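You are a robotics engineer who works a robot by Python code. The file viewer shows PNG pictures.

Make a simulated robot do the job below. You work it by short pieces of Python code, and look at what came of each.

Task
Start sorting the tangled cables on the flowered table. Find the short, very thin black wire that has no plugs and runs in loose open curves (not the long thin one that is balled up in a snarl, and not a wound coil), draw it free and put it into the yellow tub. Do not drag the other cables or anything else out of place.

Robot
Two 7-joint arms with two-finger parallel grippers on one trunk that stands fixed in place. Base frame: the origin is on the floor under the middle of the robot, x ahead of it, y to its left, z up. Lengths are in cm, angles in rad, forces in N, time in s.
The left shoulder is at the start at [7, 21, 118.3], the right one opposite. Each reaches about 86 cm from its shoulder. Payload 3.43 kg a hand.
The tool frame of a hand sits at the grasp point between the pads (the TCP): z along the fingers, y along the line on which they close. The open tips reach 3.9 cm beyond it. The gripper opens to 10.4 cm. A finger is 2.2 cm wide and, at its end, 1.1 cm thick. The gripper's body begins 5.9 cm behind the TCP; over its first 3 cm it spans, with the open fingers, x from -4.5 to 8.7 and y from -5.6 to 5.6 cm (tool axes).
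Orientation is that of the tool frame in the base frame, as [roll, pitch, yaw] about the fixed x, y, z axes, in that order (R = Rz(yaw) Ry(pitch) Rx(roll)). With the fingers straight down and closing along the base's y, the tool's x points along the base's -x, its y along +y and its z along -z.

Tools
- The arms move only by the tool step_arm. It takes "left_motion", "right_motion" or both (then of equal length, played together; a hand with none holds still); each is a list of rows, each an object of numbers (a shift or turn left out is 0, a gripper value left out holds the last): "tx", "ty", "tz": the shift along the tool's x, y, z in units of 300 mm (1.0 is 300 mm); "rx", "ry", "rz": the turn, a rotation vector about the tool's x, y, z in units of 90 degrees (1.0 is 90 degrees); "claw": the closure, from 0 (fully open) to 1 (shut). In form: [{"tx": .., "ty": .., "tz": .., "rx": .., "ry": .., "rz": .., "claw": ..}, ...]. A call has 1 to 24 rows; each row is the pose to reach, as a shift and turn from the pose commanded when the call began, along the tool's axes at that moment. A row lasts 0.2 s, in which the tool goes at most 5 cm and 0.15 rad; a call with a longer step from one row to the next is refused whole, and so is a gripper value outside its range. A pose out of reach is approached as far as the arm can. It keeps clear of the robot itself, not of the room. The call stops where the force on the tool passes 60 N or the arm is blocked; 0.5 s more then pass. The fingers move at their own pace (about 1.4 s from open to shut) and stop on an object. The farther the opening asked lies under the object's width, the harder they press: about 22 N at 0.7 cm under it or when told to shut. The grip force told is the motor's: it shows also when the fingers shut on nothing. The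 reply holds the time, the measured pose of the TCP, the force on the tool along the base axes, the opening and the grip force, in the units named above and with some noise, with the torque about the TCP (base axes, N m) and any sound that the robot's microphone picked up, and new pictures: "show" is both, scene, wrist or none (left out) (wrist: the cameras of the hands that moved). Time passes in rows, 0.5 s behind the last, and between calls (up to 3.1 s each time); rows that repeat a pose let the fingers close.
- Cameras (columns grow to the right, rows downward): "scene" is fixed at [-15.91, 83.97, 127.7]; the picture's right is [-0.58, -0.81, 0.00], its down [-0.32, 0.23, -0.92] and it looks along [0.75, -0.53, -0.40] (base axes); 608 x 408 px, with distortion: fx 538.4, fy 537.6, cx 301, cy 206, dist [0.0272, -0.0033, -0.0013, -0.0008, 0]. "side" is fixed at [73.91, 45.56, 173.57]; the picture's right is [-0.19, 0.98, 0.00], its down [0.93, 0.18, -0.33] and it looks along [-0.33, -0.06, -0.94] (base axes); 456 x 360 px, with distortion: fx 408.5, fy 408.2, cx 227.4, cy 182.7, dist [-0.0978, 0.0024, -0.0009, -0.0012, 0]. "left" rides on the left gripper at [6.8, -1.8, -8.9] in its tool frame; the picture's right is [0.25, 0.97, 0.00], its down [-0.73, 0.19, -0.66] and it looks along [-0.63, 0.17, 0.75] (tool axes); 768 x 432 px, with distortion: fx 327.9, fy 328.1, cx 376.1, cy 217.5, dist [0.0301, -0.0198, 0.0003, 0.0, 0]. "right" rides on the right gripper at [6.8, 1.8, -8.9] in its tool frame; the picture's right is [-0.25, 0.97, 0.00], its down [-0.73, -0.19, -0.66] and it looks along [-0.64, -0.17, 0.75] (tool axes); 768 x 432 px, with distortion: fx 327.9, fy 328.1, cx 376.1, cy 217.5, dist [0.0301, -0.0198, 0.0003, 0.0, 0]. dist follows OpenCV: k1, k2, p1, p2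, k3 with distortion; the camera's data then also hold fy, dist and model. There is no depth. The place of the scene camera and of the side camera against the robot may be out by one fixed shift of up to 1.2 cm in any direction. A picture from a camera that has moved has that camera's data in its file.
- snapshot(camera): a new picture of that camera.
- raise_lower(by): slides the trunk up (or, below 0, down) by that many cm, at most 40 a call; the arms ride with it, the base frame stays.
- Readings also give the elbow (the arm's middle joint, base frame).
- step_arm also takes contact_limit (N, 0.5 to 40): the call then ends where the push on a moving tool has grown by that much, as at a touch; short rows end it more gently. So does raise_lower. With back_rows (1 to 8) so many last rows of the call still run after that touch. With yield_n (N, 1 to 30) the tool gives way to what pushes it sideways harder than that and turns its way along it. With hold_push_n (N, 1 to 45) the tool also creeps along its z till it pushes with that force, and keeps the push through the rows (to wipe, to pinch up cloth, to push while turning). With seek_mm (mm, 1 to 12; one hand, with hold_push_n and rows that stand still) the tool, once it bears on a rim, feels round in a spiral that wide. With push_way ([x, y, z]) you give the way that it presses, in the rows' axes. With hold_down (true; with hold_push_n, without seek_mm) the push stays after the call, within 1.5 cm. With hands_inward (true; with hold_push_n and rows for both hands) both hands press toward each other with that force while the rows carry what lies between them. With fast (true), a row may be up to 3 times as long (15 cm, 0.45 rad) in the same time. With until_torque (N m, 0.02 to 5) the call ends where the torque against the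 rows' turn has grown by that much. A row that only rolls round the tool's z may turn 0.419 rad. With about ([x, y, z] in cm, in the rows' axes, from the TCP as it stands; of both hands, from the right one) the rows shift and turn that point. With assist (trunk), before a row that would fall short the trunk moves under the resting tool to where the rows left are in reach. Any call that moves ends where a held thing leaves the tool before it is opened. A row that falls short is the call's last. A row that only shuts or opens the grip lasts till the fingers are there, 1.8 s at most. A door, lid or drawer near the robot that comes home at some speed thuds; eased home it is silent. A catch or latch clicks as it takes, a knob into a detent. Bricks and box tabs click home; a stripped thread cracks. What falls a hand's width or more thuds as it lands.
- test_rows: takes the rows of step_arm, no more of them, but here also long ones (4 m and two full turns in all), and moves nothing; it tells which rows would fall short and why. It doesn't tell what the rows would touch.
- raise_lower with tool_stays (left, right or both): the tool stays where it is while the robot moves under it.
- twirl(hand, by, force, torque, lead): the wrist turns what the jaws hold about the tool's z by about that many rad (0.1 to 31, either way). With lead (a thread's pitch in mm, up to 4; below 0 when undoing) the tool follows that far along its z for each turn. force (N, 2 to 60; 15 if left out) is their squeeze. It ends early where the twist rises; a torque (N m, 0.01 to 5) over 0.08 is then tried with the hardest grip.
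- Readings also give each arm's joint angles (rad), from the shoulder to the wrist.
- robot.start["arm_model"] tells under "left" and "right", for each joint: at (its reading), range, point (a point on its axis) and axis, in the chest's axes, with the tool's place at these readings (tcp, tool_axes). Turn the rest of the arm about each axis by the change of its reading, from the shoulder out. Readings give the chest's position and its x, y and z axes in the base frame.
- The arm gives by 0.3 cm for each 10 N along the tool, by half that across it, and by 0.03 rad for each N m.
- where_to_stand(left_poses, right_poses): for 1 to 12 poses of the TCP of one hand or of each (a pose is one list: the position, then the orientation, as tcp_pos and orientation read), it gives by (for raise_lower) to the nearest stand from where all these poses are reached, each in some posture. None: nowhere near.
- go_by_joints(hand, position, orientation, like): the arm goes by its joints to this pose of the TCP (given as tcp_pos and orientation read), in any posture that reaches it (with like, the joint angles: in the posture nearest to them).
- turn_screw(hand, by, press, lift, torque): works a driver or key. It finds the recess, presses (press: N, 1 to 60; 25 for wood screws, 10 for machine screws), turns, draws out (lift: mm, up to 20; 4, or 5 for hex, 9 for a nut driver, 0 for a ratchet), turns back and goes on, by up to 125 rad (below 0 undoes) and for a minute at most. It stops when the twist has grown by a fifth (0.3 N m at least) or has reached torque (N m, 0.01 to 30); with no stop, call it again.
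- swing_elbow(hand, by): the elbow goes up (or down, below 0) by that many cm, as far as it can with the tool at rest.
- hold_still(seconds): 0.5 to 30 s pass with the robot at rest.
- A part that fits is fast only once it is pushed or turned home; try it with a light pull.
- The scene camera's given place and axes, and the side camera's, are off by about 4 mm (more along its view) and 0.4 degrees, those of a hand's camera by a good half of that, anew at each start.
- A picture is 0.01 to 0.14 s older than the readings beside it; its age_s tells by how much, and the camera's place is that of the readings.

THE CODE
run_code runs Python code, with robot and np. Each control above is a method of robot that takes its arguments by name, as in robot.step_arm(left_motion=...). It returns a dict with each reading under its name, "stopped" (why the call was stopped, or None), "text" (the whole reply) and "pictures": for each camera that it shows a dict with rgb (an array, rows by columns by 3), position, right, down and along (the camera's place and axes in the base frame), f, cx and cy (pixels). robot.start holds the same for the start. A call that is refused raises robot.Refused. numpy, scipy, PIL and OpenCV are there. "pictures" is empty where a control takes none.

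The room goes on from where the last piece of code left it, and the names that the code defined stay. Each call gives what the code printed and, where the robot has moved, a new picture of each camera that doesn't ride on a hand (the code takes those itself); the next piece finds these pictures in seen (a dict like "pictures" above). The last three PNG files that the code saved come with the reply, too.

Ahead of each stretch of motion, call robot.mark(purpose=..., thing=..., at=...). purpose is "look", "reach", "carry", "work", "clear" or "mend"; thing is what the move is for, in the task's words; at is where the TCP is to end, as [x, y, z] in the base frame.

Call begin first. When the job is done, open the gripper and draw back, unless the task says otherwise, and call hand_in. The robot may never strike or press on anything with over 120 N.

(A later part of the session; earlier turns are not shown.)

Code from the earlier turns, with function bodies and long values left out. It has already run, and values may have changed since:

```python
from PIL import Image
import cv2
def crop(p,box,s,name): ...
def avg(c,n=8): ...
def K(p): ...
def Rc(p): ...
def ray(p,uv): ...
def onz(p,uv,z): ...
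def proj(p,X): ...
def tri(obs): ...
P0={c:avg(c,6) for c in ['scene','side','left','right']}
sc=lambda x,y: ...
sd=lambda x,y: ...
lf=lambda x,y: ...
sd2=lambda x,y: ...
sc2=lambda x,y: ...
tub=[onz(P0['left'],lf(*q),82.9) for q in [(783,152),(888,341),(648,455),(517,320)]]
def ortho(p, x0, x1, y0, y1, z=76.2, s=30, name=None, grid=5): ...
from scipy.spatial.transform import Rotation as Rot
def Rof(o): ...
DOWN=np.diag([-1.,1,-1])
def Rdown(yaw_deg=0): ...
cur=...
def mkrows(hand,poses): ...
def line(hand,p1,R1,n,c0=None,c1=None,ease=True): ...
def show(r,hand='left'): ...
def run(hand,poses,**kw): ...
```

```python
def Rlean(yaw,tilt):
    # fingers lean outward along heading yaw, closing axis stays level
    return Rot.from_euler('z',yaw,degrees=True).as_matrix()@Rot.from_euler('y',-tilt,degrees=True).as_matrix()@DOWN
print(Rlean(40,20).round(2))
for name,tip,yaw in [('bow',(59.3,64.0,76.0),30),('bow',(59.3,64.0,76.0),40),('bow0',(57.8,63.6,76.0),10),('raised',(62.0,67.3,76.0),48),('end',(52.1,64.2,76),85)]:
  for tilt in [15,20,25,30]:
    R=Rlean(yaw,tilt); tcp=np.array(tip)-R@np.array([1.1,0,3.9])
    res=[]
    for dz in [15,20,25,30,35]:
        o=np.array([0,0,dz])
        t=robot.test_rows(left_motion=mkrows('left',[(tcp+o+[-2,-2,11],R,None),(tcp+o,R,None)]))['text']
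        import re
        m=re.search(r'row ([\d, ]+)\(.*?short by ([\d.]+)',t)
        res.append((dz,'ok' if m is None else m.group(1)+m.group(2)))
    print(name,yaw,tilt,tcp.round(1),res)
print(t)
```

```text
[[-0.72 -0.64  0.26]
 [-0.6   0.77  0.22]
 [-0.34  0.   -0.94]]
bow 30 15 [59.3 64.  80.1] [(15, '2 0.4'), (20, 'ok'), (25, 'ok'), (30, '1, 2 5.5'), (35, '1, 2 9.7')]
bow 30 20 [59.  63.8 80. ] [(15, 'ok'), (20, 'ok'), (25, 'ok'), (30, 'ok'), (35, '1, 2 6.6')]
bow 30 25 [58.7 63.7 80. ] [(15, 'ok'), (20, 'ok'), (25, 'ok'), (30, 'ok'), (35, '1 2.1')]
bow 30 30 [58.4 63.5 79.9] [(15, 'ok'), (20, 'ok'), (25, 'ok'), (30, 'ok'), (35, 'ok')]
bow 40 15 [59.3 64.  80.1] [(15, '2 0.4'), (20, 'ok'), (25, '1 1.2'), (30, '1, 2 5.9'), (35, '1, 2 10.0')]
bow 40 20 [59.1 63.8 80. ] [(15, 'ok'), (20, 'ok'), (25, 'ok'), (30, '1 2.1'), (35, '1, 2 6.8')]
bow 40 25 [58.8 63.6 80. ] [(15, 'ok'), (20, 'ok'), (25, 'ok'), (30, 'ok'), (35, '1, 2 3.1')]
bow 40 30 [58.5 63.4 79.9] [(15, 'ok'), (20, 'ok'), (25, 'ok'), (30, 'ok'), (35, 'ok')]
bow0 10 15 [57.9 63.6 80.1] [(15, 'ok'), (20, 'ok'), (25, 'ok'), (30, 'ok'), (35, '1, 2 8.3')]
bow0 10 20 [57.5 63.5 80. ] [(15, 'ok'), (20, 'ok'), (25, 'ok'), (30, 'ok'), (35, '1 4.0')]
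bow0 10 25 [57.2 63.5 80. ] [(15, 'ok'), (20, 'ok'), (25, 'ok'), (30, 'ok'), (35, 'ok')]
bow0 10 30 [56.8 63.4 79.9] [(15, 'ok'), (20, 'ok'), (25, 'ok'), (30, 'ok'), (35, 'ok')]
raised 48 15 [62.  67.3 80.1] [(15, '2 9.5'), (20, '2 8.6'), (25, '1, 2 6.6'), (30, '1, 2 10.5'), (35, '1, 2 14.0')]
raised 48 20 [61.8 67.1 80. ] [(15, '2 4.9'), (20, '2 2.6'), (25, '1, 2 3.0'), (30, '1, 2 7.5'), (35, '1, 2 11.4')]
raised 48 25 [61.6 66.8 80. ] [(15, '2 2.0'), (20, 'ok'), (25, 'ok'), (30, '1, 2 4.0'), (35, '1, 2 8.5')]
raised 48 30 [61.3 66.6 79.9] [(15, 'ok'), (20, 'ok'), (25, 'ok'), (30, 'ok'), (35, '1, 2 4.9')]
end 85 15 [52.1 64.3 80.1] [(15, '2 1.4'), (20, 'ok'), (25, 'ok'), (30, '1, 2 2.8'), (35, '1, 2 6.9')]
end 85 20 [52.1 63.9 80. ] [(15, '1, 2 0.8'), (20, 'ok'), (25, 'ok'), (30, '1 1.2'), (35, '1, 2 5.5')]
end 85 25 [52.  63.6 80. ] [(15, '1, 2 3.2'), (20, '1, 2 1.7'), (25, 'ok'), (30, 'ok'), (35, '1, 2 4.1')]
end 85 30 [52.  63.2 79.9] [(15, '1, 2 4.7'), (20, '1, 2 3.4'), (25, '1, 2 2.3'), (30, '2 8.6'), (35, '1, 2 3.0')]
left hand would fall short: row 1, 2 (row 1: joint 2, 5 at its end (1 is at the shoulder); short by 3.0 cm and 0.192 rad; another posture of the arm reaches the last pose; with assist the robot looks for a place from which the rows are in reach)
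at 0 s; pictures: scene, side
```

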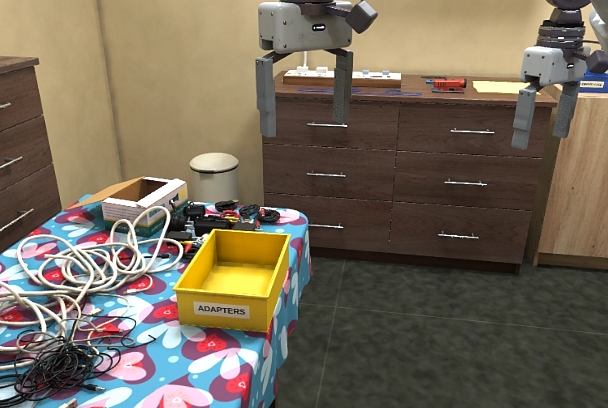

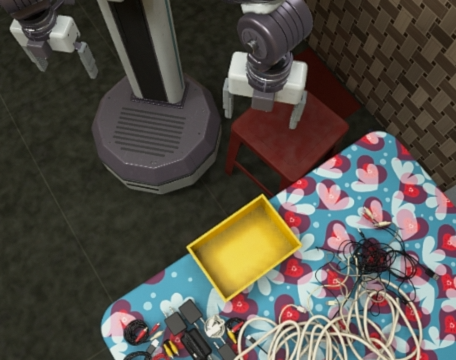

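```python
robot.mark(purpose='reach',thing='short thin black wire',at=[58.2,63.6,80.1])
r=robot.raise_lower(by=-20); show(r); show(r,'right'); print(r['chest position'])
cur['left']=[np.array(r['left_tcp_pos'],float),Rof(r['left_orientation'])]
cur['right']=[np.array(r['right_tcp_pos'],float),Rof(r['right_orientation'])]
P1=robot.snapshot(camera='left')['pictures']['left']
poses=line('left',(56.3,63.2,90.0),Rlean(12,15),12)
t=robot.test_rows(left_motion=mkrows('left',poses))['text']; print(t)
if 'short' not in t or 'no row' in t.lower():
    r=run('left',poses)
    P2=avg('left',3)
    crop(P2,(0,0,768,432),2,'a.png')
    ortho(P2,45,85,50,90,name='b.png',s=32)
crop(P1,(0,0,768,432),2,'c.png')
```

```text
t 3.0 stop None {'tcp_pos': [38.48, 45.0, 92.09], 'orientation': [-3.14, -0.003, -3.141], 'wrist_force': [-0.1, 0.6, 0.0], 'ft_torque': [-0.02, -0.02, 0.03], 'grip_width': 10.4, 'grip_force': 0.1, 'joint angles': [-0.164, 2.347, 0.134, 1.904, -1.187, 0.682, 2.164], 'elbow': [14.08, 46.04, 122.63]}
t 3.0 stop None {'tcp_pos': [30.76, 3.0, 84.92], 'orientation': [3.141, -0.002, -3.14], 'wrist_force': [-0.1, 0.2, 0.1], 'ft_torque': [0.01, -0.01, 0.0], 'grip_width': 10.39, 'grip_force': 0.1, 'joint angles': [2.18, 0.035, -1.611, 2.238, -1.154, 0.456, -2.426], 'elbow': [36.06, -19.15, 118.4]}
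[0.27, 0.15, 98.18]
every row is in reach
t 6.6 stop None {'tcp_pos': [56.13, 63.04, 90.07], 'orientation': [3.137, 0.264, -2.936], 'wrist_force': [-0.4, -0.4, 0.4], 'ft_torque': [-0.01, 0.0, -0.03], 'grip_width': 10.4, 'grip_force': 0.1, 'joint angles': [-0.84, 2.412, 0.101, 0.784, -0.841, 0.949, 1.953], 'elbow': [29.26, 44.52, 113.92]}
at 7 s; pictures: scene, side, a.png, b.png, c.png
```

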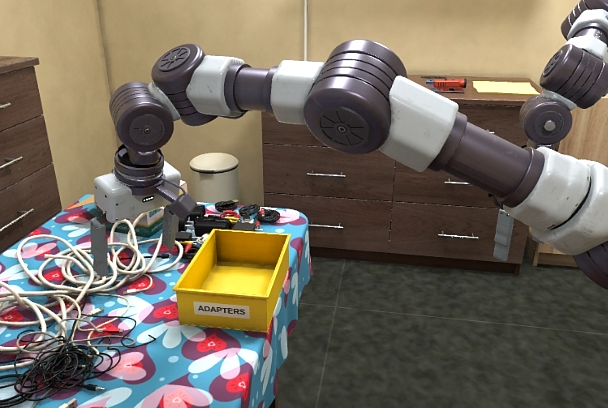

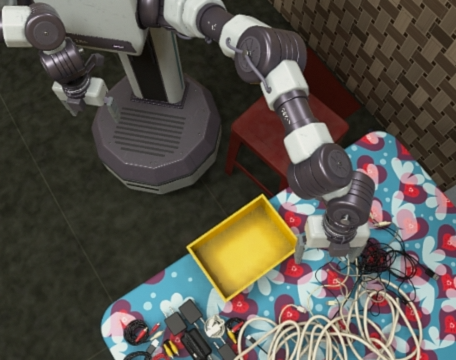

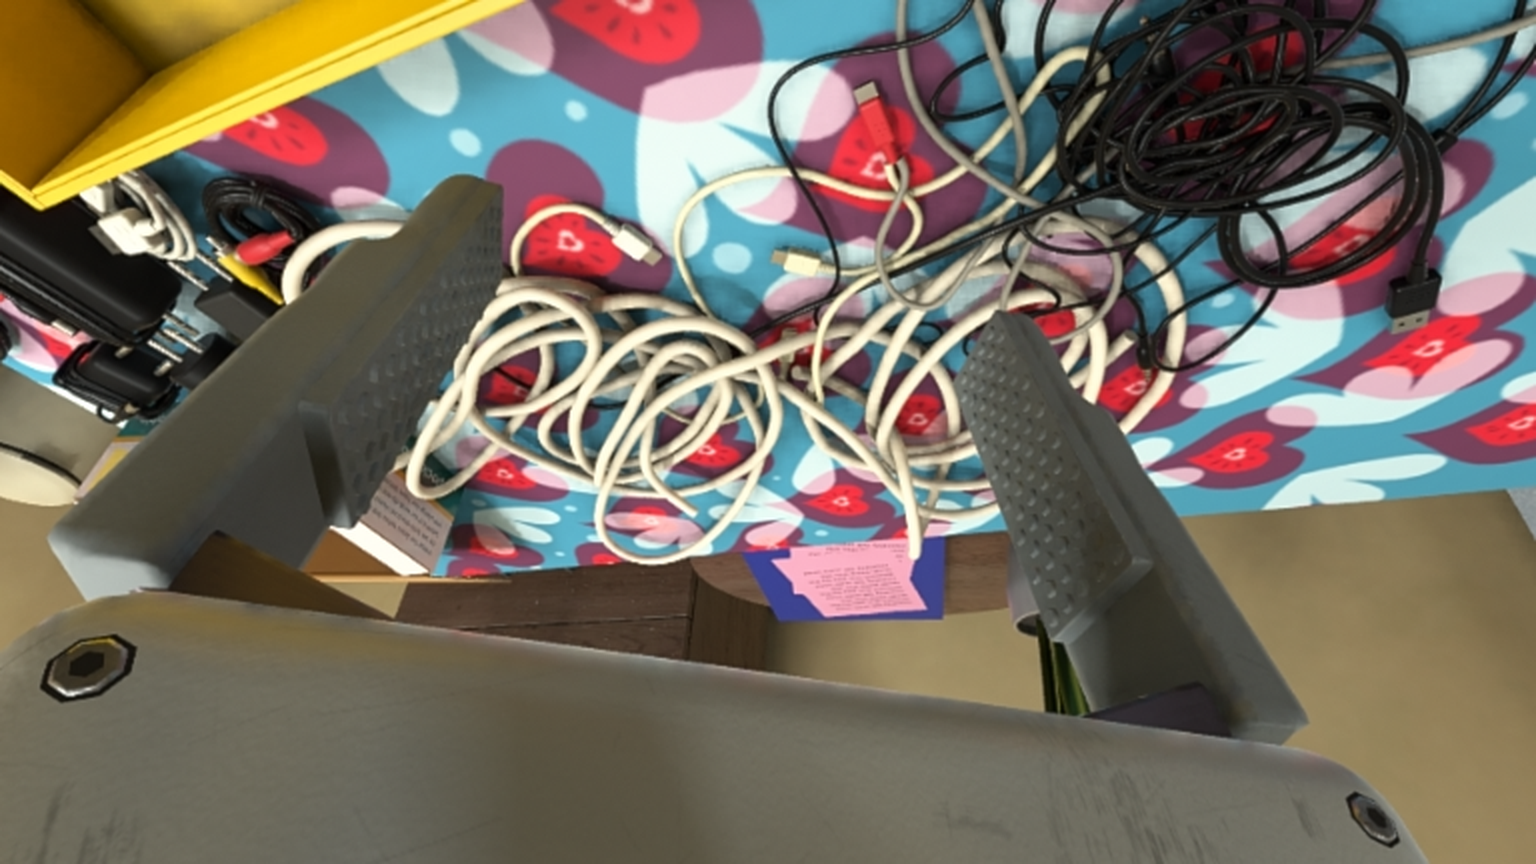

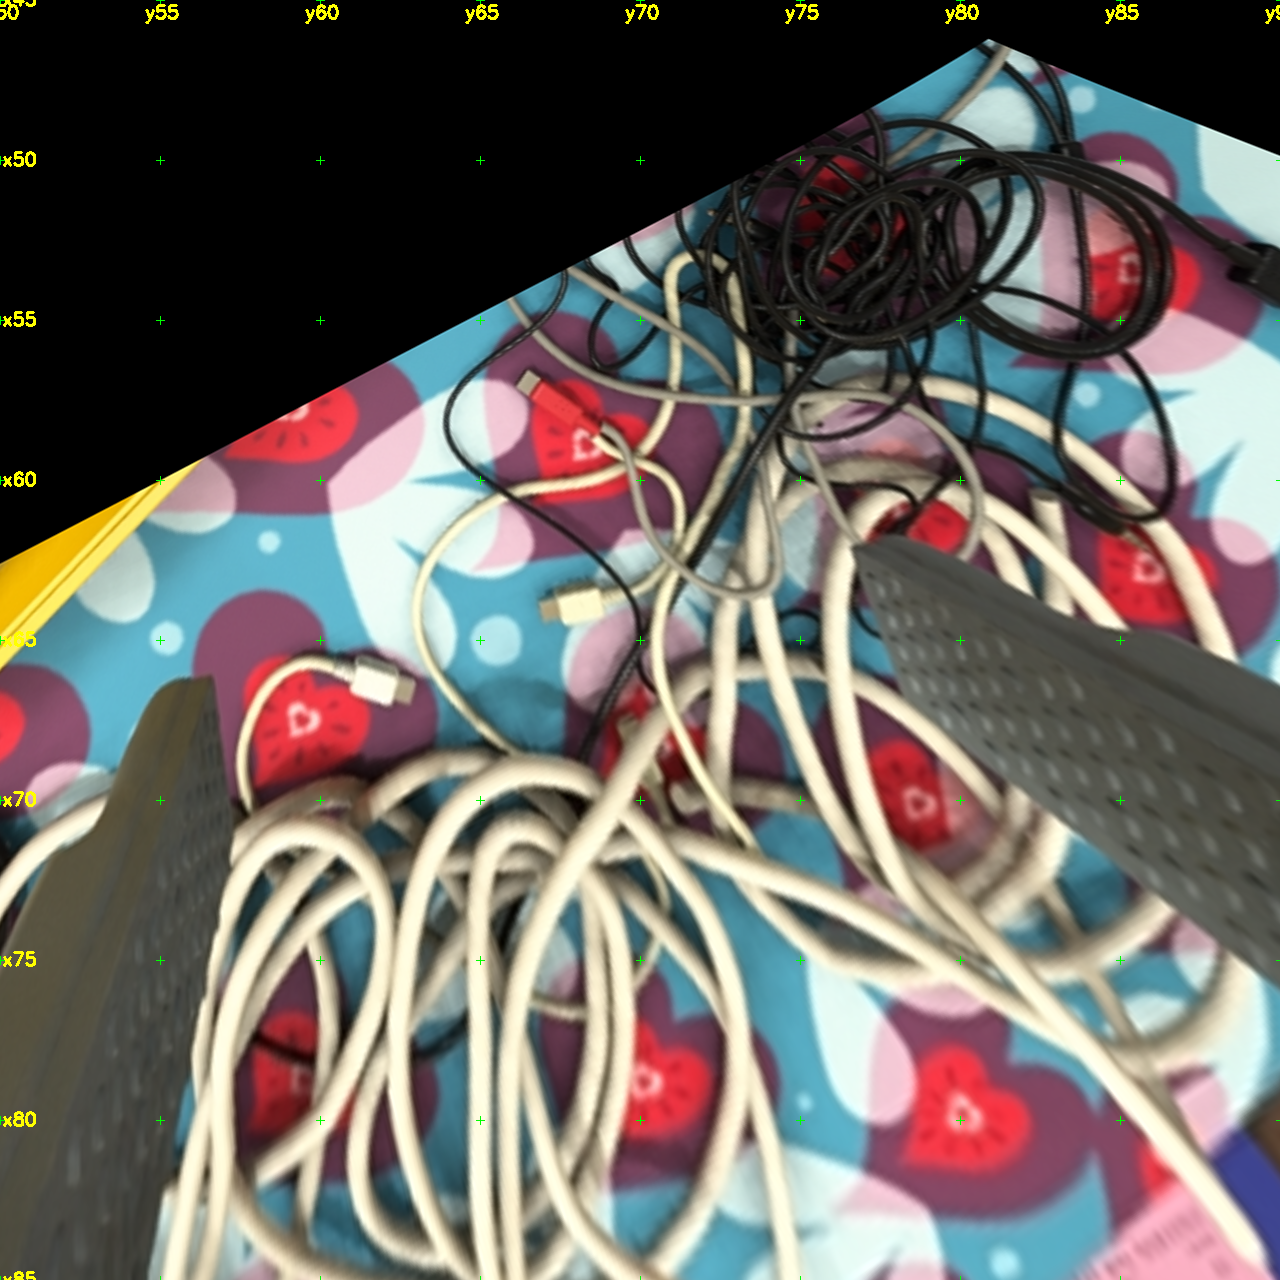

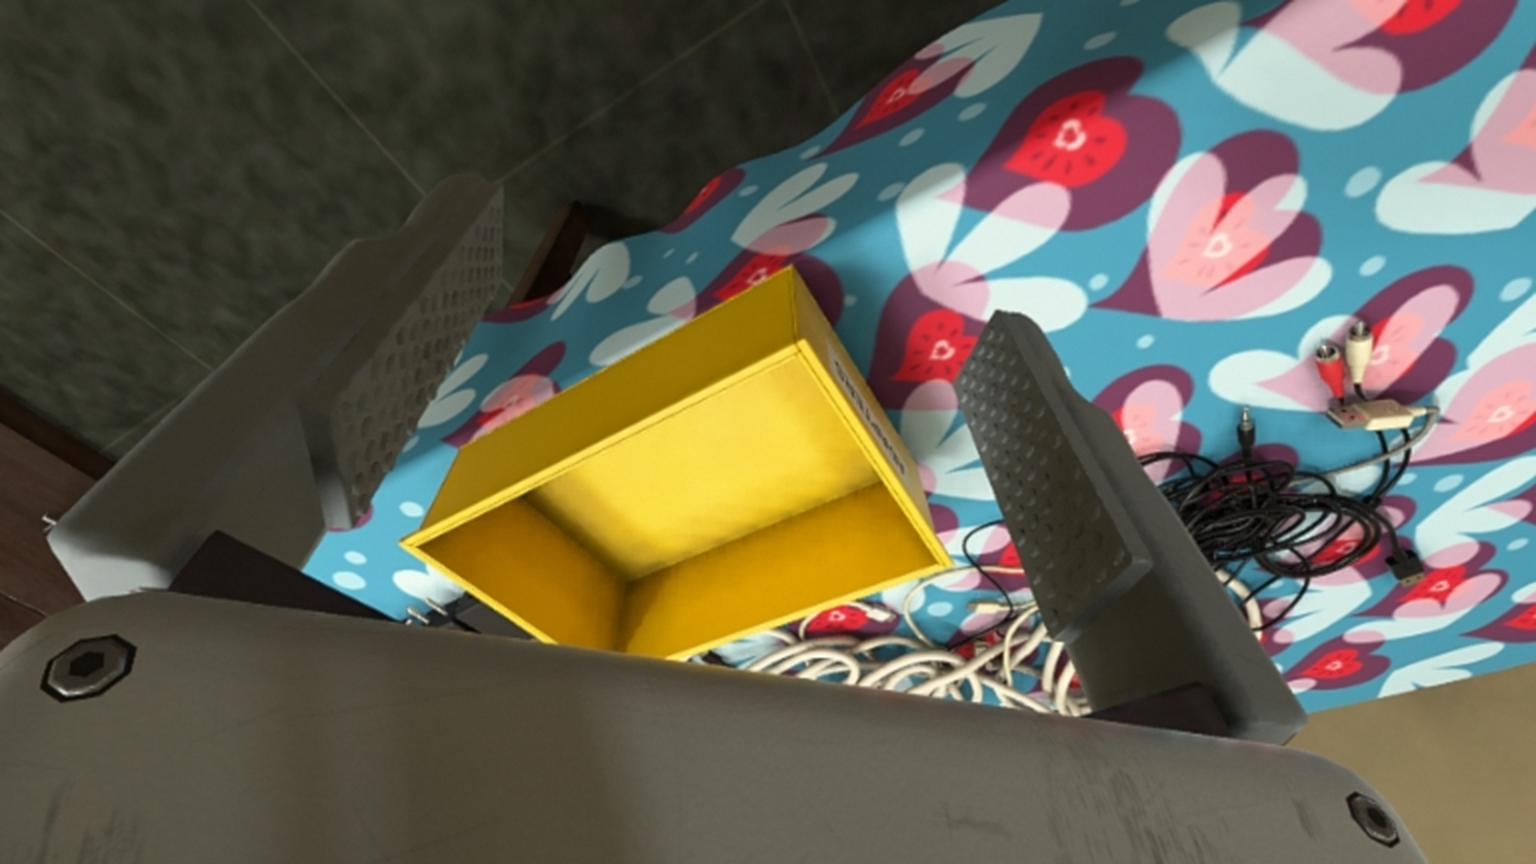

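```python
P2=avg('left',10)
def gam(p,g=0.65):
    q=dict(p); q['rgb']=(255*(p['rgb']/255.)**g).astype(np.uint8); return q
crop(gam(P2),(360,100,520,210),9,'a.png')
crop(gam(P2),(470,80,650,210),8,'b.png')
crop(gam(P2),(360,0,560,130),7,'c.png')
```

```text
at 7 s; pictures: a.png, b.png, c.png
```

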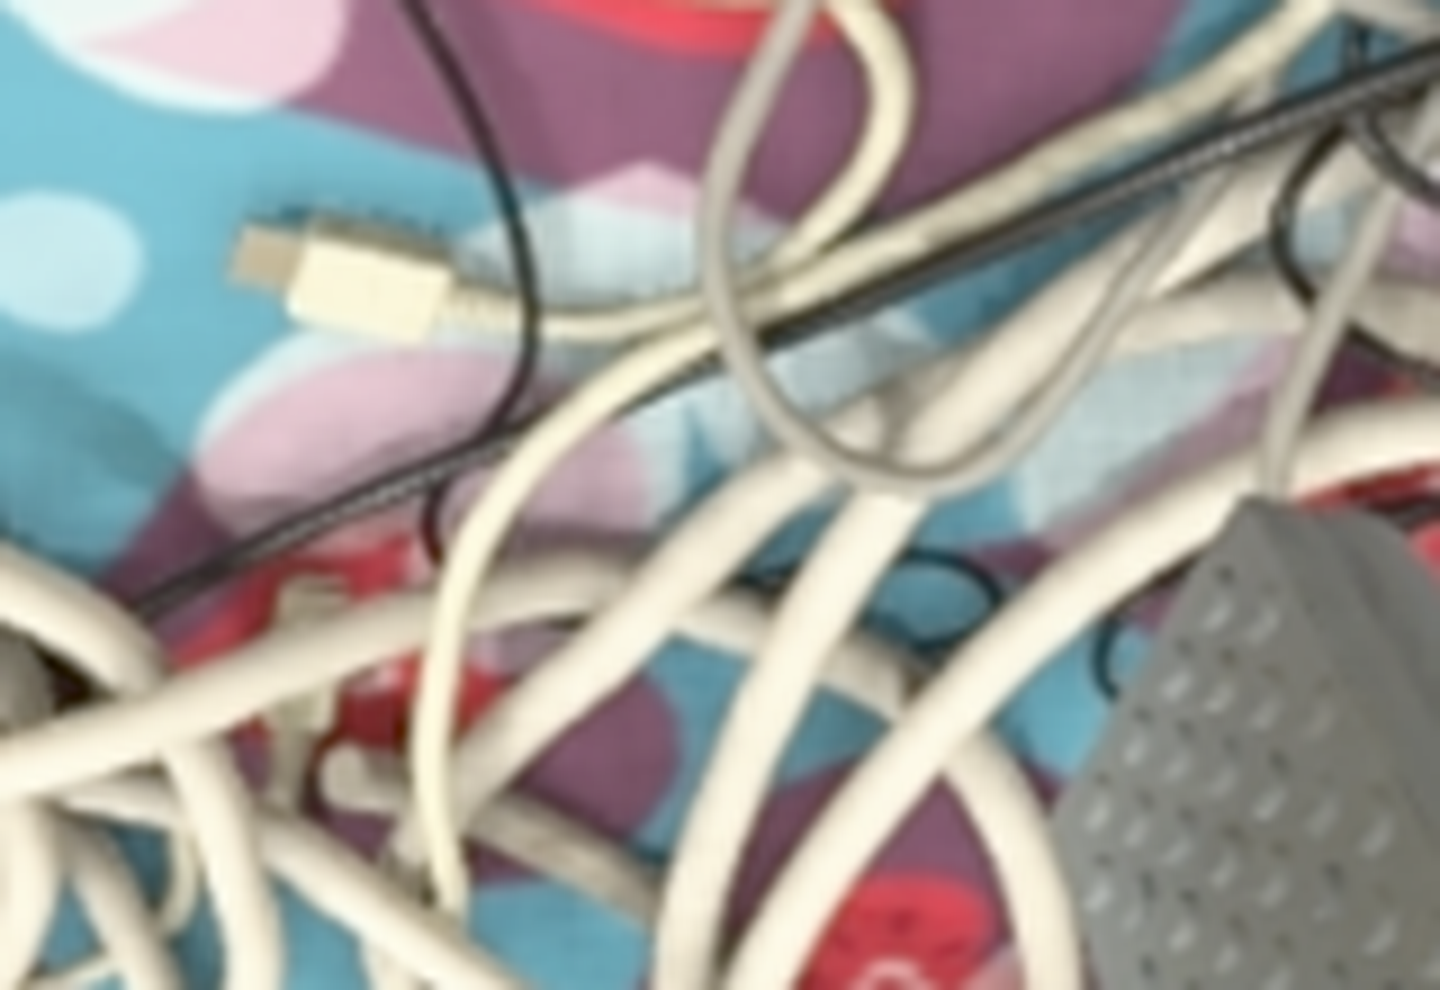

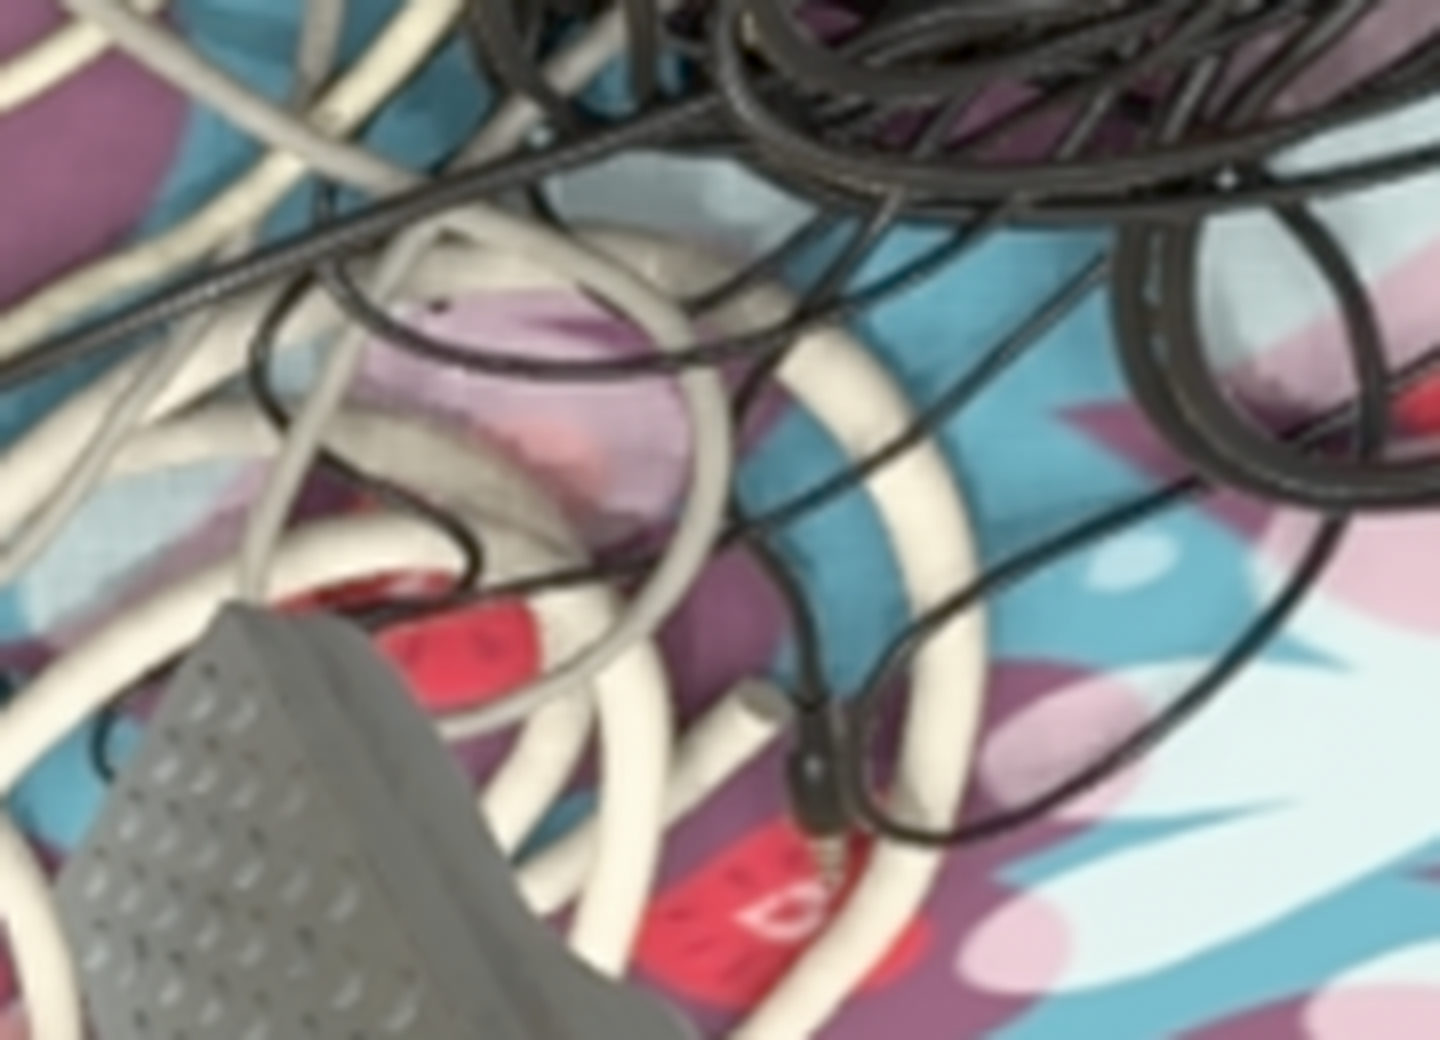

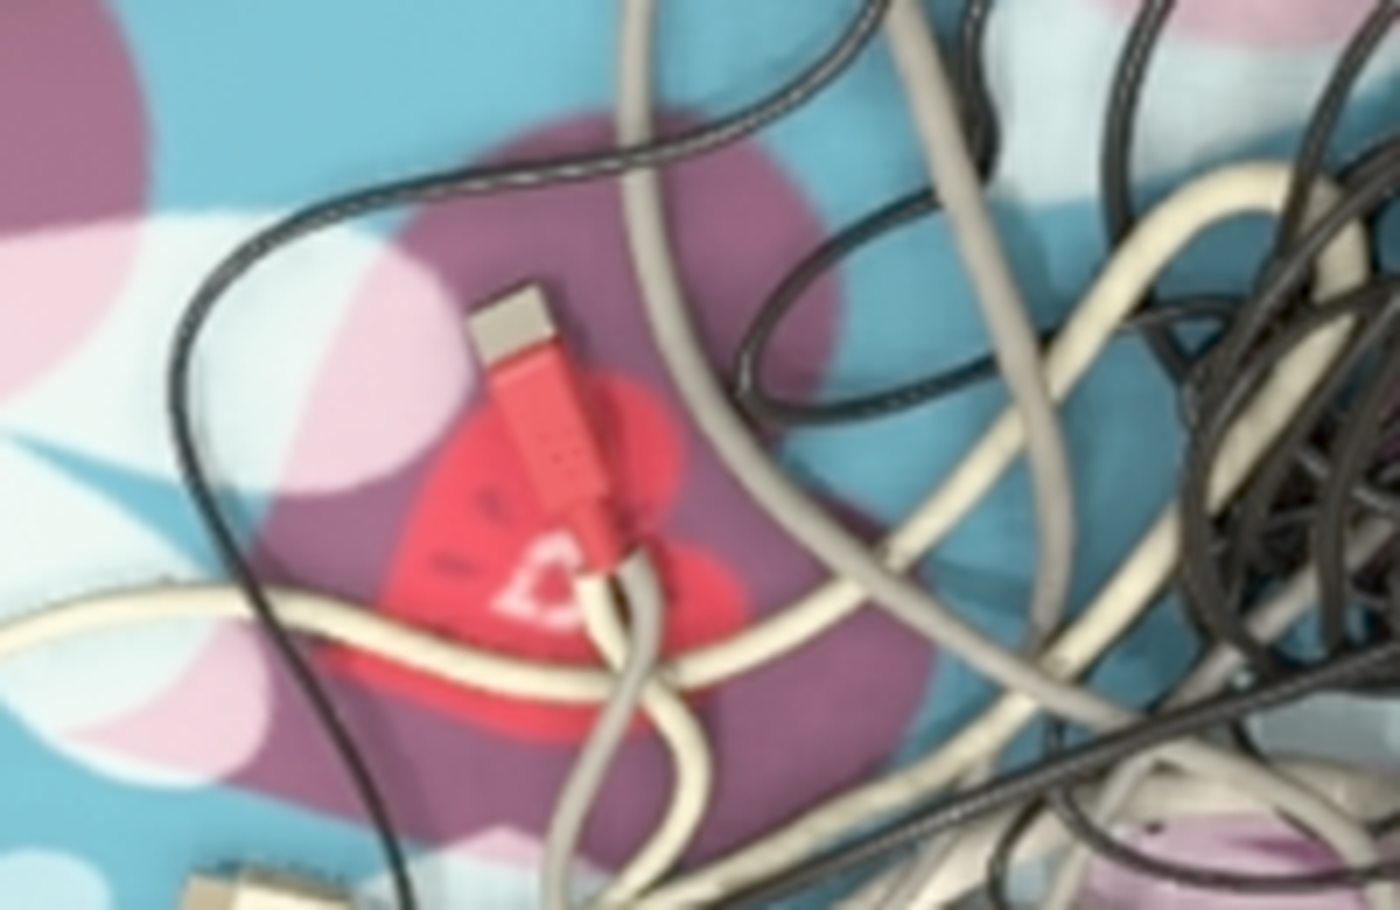

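```python
from scipy.optimize import least_squares
def ortho_raw(p,x0,x1,y0,y1,z,s):
    return ortho(p,x0,x1,y0,y1,z=z,s=s,grid=1000)
views={'scene':P0['scene'],'side':P0['side'],'l0':P0['left'],'l1':P1,'l2':P2}
S=15;X0,X1,Y0,Y1=30,85,45,100
O={k:ortho_raw(v,X0,X1,Y0,Y1,76.0,S) for k,v in views.items()}
feats={'dotA':((46.5,62.3),['scene','l0','l1']),'dotB':((43.4,65.2),['scene','l0','l1']),'dotC':((41.3,61.3),['scene','l0','l1']),
'f1':((46.4,56.2),['scene','l0','l1']),'f2':((48.9,68.1),['scene','l0']),'f3':((38.7,65.2),['scene','l0','l1']),
'dotD':((62.7,57.8),['scene','l0','l2']),'dotE':((66,54.3),['scene','l0','l2']),'dotF':((66,65.5),['scene','l0','l1','l2']),
'f4':((68.8,59.1),['scene','l0','l1','l2']),'f5':((58.2,58.4),['scene']),'pk':((60.0,60.2),['scene','l0','l2']),
'dotG':((47.1,87.8),['l0']),'dotH':((57.5,85.5),['l0','l2']),'f6':((42.4,86),['l0','l1'])}
obs=[]
for n,((x,y),vs) in feats.items():
    r0=int(round((x-X0)*S));c0=int(round((y-Y0)*S));h=int(1.1*S);m=int(2.0*S)
    T=O['side'][r0-h:r0+h+1,c0-h:c0+h+1]
    xx,yy=X0+r0/S,Y0+c0/S
    obs.append((n,'side',proj(views['side'],[xx,yy,76])[0]))
    for v in vs:
        W=O[v][r0-h-m:r0+h+m+1,c0-h-m:c0+h+m+1]
        C=cv2.matchTemplate(W,T,cv2.TM_CCOEFF_NORMED);_,mx,_,loc=cv2.minMaxLoc(C)
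        dx,dy=(loc[1]-m)/S,(loc[0]-m)/S
        print(n,v,round(mx,2),round(dx,2),round(dy,2))
        if mx>0.7: obs.append((n,v,proj(views[v],[xx+dx,yy+dy,76])[0]))
pt=np.array(r['left_tcp_pos']);Rt=Rof(r['left_orientation'])
for q in [(1.1,5.2,3.9),(-1.1,5.2,3.9),(1.1,-5.2,3.9),(-1.1,-5.2,3.9)]: print(q,proj(P2,pt+Rt@np.array(q))*2+.5)
crop(gam(P2),(460,140,560,220),10,'a.png');crop(gam(P2),(190,75,290,155),10,'b.png')
```

```text
dotA scene 0.96 0.27 -0.07
dotA l0 0.98 -0.13 -0.33
dotA l1 0.38 -0.87 0.93
dotB scene 0.92 0.27 -0.07
dotB l0 0.95 0.0 -0.47
dotB l1 0.93 -0.53 -1.13
dotC scene 0.94 0.27 0.0
dotC l0 0.98 0.07 -0.27
dotC l1 0.96 -0.47 -0.87
f1 scene 0.91 0.27 -0.07
f1 l0 0.93 -0.2 -0.2
f1 l1 0.9 -0.8 -0.6
f2 scene 0.92 0.33 -0.07
f2 l0 0.94 -0.13 -0.53
f3 scene 0.85 0.27 0.0
f3 l0 0.88 0.2 -0.4
f3 l1 0.84 -0.2 -1.07
dotD scene 0.95 0.47 -0.27
dotD l0 0.56 -0.73 -0.2
dotD l2 0.95 -0.67 0.6
dotE scene 0.56 0.73 -0.13
dotE l0 0.49 -0.6 -0.07
dotE l2 0.93 -0.93 0.8
dotF scene 0.97 0.53 -0.27
dotF l0 0.99 -0.73 -0.67
dotF l1 0.98 -2.0 -1.33
dotF l2 0.96 -0.87 0.0
f4 scene 0.88 0.67 -0.33
f4 l0 0.91 -0.87 -0.47
f4 l1 0.67 -2.0 -0.93
f4 l2 0.85 -1.07 0.47
f5 scene 0.91 0.4 -0.2
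pk scene 0.99 0.47 -0.2
pk l0 0.82 -0.6 -0.33
pk l2 0.98 -0.47 0.47
dotG l0 0.99 0.07 -1.27
dotH l0 0.83 -0.33 -1.07
dotH l2 0.73 0.0 -1.13
f6 l0 0.9 0.2 -1.13
f6 l1 0.39 1.93 1.8
(1.1, 5.2, 3.9) [[993.95728128 290.90526741]]
(-1.1, 5.2, 3.9) [[948.919135   371.00699092]]
(1.1, -5.2, 3.9) [[502.24323802 166.58585115]]
(-1.1, -5.2, 3.9) [[501.35566794 269.21617069]]
at 7 s; pictures: a.png, b.png
```

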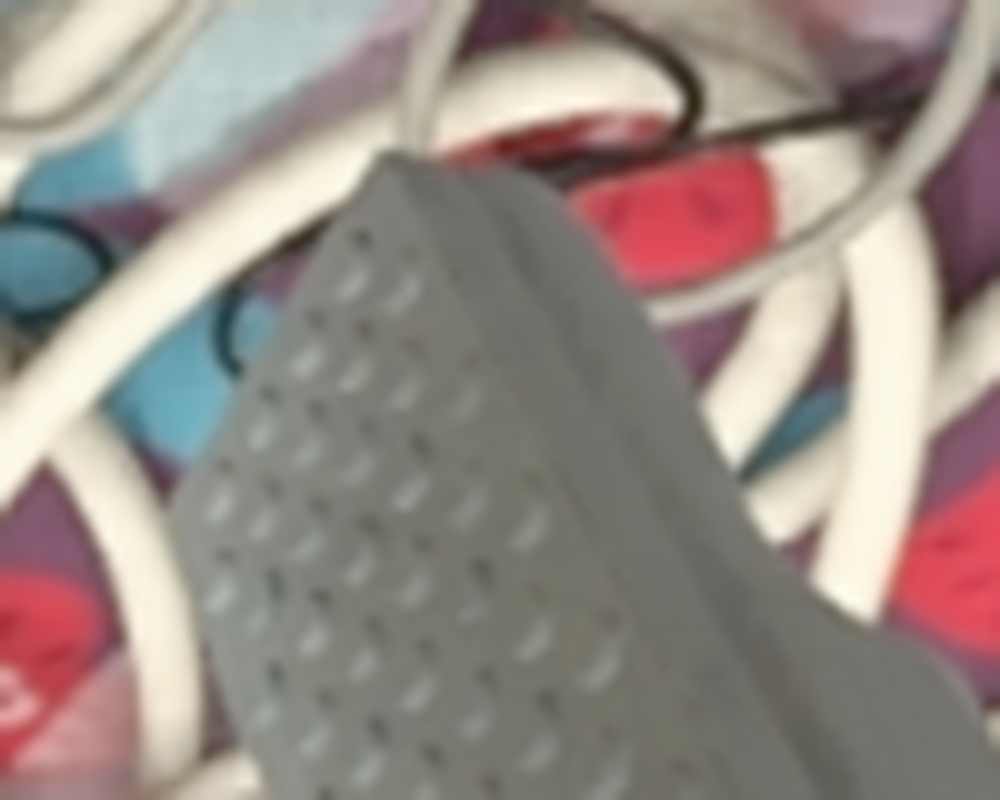

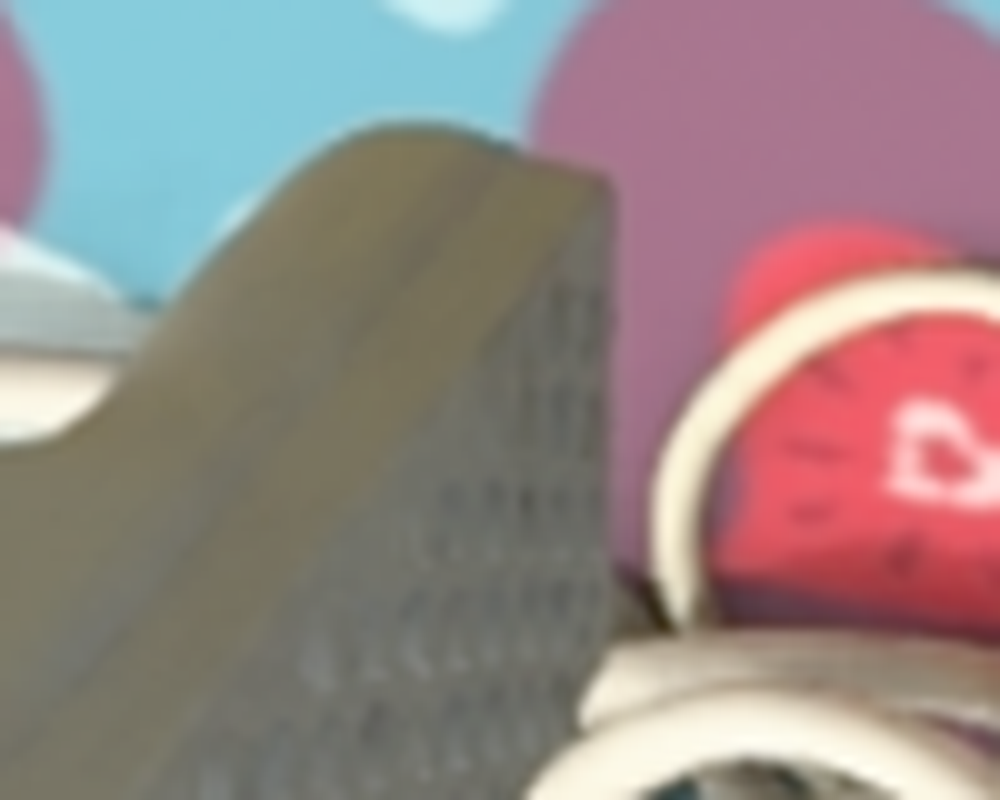

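```python
names=[n for n in feats]
ob=[o for o in obs if not (o[0]=='dotH' and o[1]=='l2')]
def adj(p,d,shift=np.zeros(3)):
    q=dict(p);R=Rc(p);U,_,Vt=np.linalg.svd(R);R=U@Vt
    q['position']=np.array(p['position'])+R.T@d[:3]+shift
    R2=Rot.from_rotvec(np.radians(d[3:])).as_matrix()@R
    q['right'],q['down'],q['along']=R2; return q
def unpack(x):
    return {k:(adj(v,x[1:7],x[19:22]) if k=='scene' else adj(v,x[7:13],x[22:25]) if k=='side' else adj(v,x[13:19])) for k,v in views.items()}
def res(x):
    V=unpack(x);F=x[25:].reshape(-1,2);e=[]
    for n,v,uv in ob: e+=list((proj(V[v],[*F[names.index(n)],x[0]])[0]-uv)/0.5)
    e+=list(x[1:4]/.3)+list(x[4:7]/.3)+list(x[7:10]/.3)+list(x[10:13]/.3)+list(x[13:16]/.18)+list(x[16:19]/.2)+list(x[19:25]/.6)
    return np.array(e)
x0=np.r_[76,np.zeros(24),np.array([feats[n][0] for n in names]).ravel()]
sol=least_squares(res,x0,loss='soft_l1');x=sol.x
print('z',x[0],'sd',np.sqrt(np.linalg.inv(sol.jac.T@sol.jac)[0,0]));print(x[1:25].round(2).reshape(-1,6));print('rms',np.sqrt((res(x)[:2*len(ob)]**2).mean())*.5)
V=unpack(x);ZT=x[0];DH=x[13:19].copy();XB=x.copy()
c7=lambda x,y:(360+(x+.5)/7-.5,(y+.5)/7-.5)
track=[(880,5),(830,75),(750,125),(640,158),(520,176),(400,192),(300,222),(225,275),(185,340),(177,400),(195,480),(250,585),(320,700),(380,810),(408,900)]
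from scipy.interpolate import splprep,splev
from scipy.ndimage import map_coordinates
def dark(p,X):
    uv=proj(p,X);g=p['rgb'].astype(float).max(2)
    return map_coordinates(g,[uv[:,1],uv[:,0]],order=3)
zs=np.arange(ZT-.3,ZT+2.2,.05)
for q in track:
    Xs=np.array([onz(V['l2'],c7(*q),z) for z in zs]);out=[]
    tot=0
    for v in ['scene','l1','side']:
        d=dark(V[v],Xs);out.append((v,round(zs[d.argmin()]-ZT,2),int(d.min()),int(d.max())))
    print(q,onz(V['l2'],c7(*q),ZT+out[0][1]).round(2),out)
tub=[tri([(V['l0'],lf(*a)),(V['side'],b)])[0] for a,b in zip([(783,152),(888,341),(648,455),(517,320)],[(262,194),(301.5,245),(226,302),(187,248)])]
print(np.array(tub),np.mean(tub,0))
```

```text
z 73.99397110194258 sd 0.26521996685526184
[[-0.04  0.16 -0.11  0.54 -0.04  0.03]
 [ 0.03  0.08  0.02  0.19 -0.12 -0.4 ]
 [ 0.    0.05 -0.16 -0.16 -0.28 -0.11]
 [-0.5   0.81 -0.43  0.24  0.19 -0.18]]
rms 0.16357263835138589
(880, 5) [53.38 67.9  75.74] [('scene', np.float64(1.75), 57, 180), ('l1', np.float64(1.4), 47, 49), ('side', np.float64(2.0), 75, 122)]
(830, 75) [54.05 67.99 75.49] [('scene', np.float64(1.5), 41, 202), ('l1', np.float64(0.25), 46, 51), ('side', np.float64(1.25), 99, 152)]
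(750, 125) [54.86 67.87 74.89] [('scene', np.float64(0.9), 47, 202), ('l1', np.float64(2.15), 41, 52), ('side', np.float64(-0.3), 114, 151)]
(640, 158) [55.78 67.42 74.19] [('scene', np.float64(0.2), 46, 264), ('l1', np.float64(0.5), 50, 57), ('side', np.float64(0.5), 82, 153)]
(520, 176) [56.4  66.51 74.24] [('scene', np.float64(0.25), 56, 261), ('l1', np.float64(1.65), 48, 81), ('side', np.float64(0.15), 69, 162)]
(400, 192) [56.37 65.14 75.94] [('scene', np.float64(1.95), 34, 250), ('l1', np.float64(0.1), 63, 239), ('side', np.float64(0.05), 104, 180)]
(300, 222) [57.64 64.85 74.44] [('scene', np.float64(0.45), 79, 278), ('l1', np.float64(0.05), 78, 241), ('side', np.float64(0.2), 134, 181)]
(225, 275) [58.68 64.58 73.84] [('scene', np.float64(-0.15), 73, 263), ('l1', np.float64(-0.0), 84, 243), ('side', np.float64(0.3), 142, 186)]
(185, 340) [59.32 64.47 74.09] [('scene', np.float64(0.1), 85, 268), ('l1', np.float64(0.05), 82, 244), ('side', np.float64(-0.1), 122, 193)]
(177, 400) [59.88 64.68 74.14] [('scene', np.float64(0.15), 101, 264), ('l1', np.float64(2.15), 57, 166), ('side', np.float64(0.1), 141, 197)]
(195, 480) [60.45 65.2  74.34] [('scene', np.float64(0.35), 60, 261), ('l1', np.float64(1.45), 62, 184), ('side', np.float64(0.2), 157, 228)]
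(250, 585) [61.21 66.28 74.39] [('scene', np.float64(0.4), 26, 258), ('l1', np.float64(-0.15), 36, 115), ('side', np.float64(0.55), 77, 209)]
(320, 700) [62.   67.63 74.54] [('scene', np.float64(0.55), 48, 266), ('l1', np.float64(0.3), 57, 106), ('side', np.float64(0.3), 95, 216)]
(380, 810) [62.86 68.96 74.69] [('scene', np.float64(0.7), 72, 197), ('l1', np.float64(0.35), 52, 82), ('side', np.float64(0.65), 78, 160)]
(408, 900) [63.84 69.96 74.69] [('scene', np.float64(0.7), 54, 264), ('l1', np.float64(0.85), 56, 153), ('side', np.float64(1.25), 86, 179)]
[[43.62 48.38 80.86]
 [54.11 59.26 81.09]
 [69.68 44.5  80.79]
 [59.48 33.53 80.41]] [56.7225 46.4175 80.7875]
at 7 s; pictures: none, as the robot has not moved
```

```python
crop(gam(P0['left']),(455,130,505,175),20,'a.png')
l0o=lambda px,py: proj(P0['left'],[40+py/30,50+px/30,76.2])[0]
for nm,a,b,c in [('tip',(1190,440),(185,303),(400,388)),('kink',(1245,470),(160,272),(376,354))]:
    print(nm,tri([(V['scene'],sc2(*a)),(V['side'],sd2(*b)),(V['l0'],l0o(*c))]))
for q in [(395,353),(415,353),(440,354),(465,357),(490,364),(510,382),(516,402),(505,425)]:
    Xs=np.array([onz(V['l0'],l0o(*q),z) for z in zs]);d=dark(V['scene'],Xs);print(q,Xs[d.argmin()].round(2),int(d.min()))
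ims=[ortho(gam(V[k],.8),48,62,58,72,z=74.3,s=45,grid=2) for k in ['side','l0','scene','l2']]
Image.fromarray(np.vstack([np.hstack(ims[:2]),np.hstack(ims[2:])])).save('b.png')
for yaw in [55,65,75]:
  for tilt in [3,6,9,12]:
    R=Rlean(yaw,tilt); tcp=np.array([53,64.4,74.1])-R@np.array([0,0,3.9])
    t=robot.test_rows(left_motion=mkrows('left',[(tcp+[0,0,4],R,None),(tcp,R,None)]))['text'];print(yaw,tilt,t[:150])
```

```text
tip (array([53.29, 64.25, 74.87]), [0.03, 0.05, 0.07])
kink (array([52.44, 63.61, 74.34]), [0.07, 0.07, 0.02])
(395, 353) [52.53 64.43 73.99] 41
(415, 353) [52.53 65.14 73.99] 40
(440, 354) [52.52 65.97 74.09] 72
(465, 357) [52.63 66.85 74.09] 50
(490, 364) [52.76 67.59 74.34] 37
(510, 382) [53.27 68.16 74.59] 52
(516, 402) [53.46 67.8  75.64] 60
(505, 425) [54.26 67.45 75.59] 44
55 3 every row is in reach
55 6 every row is in reach
55 9 every row is in reach
55 12 every row is in reach
65 3 every row is in reach
65 6 every row is in reach
65 9 every row is in reach
65 12 every row is in reach
75 3 every row is in reach
75 6 every row is in reach
75 9 every row is in reach
75 12 every row is in reach
at 7 s; pictures: scene, side, a.png, b.png
```

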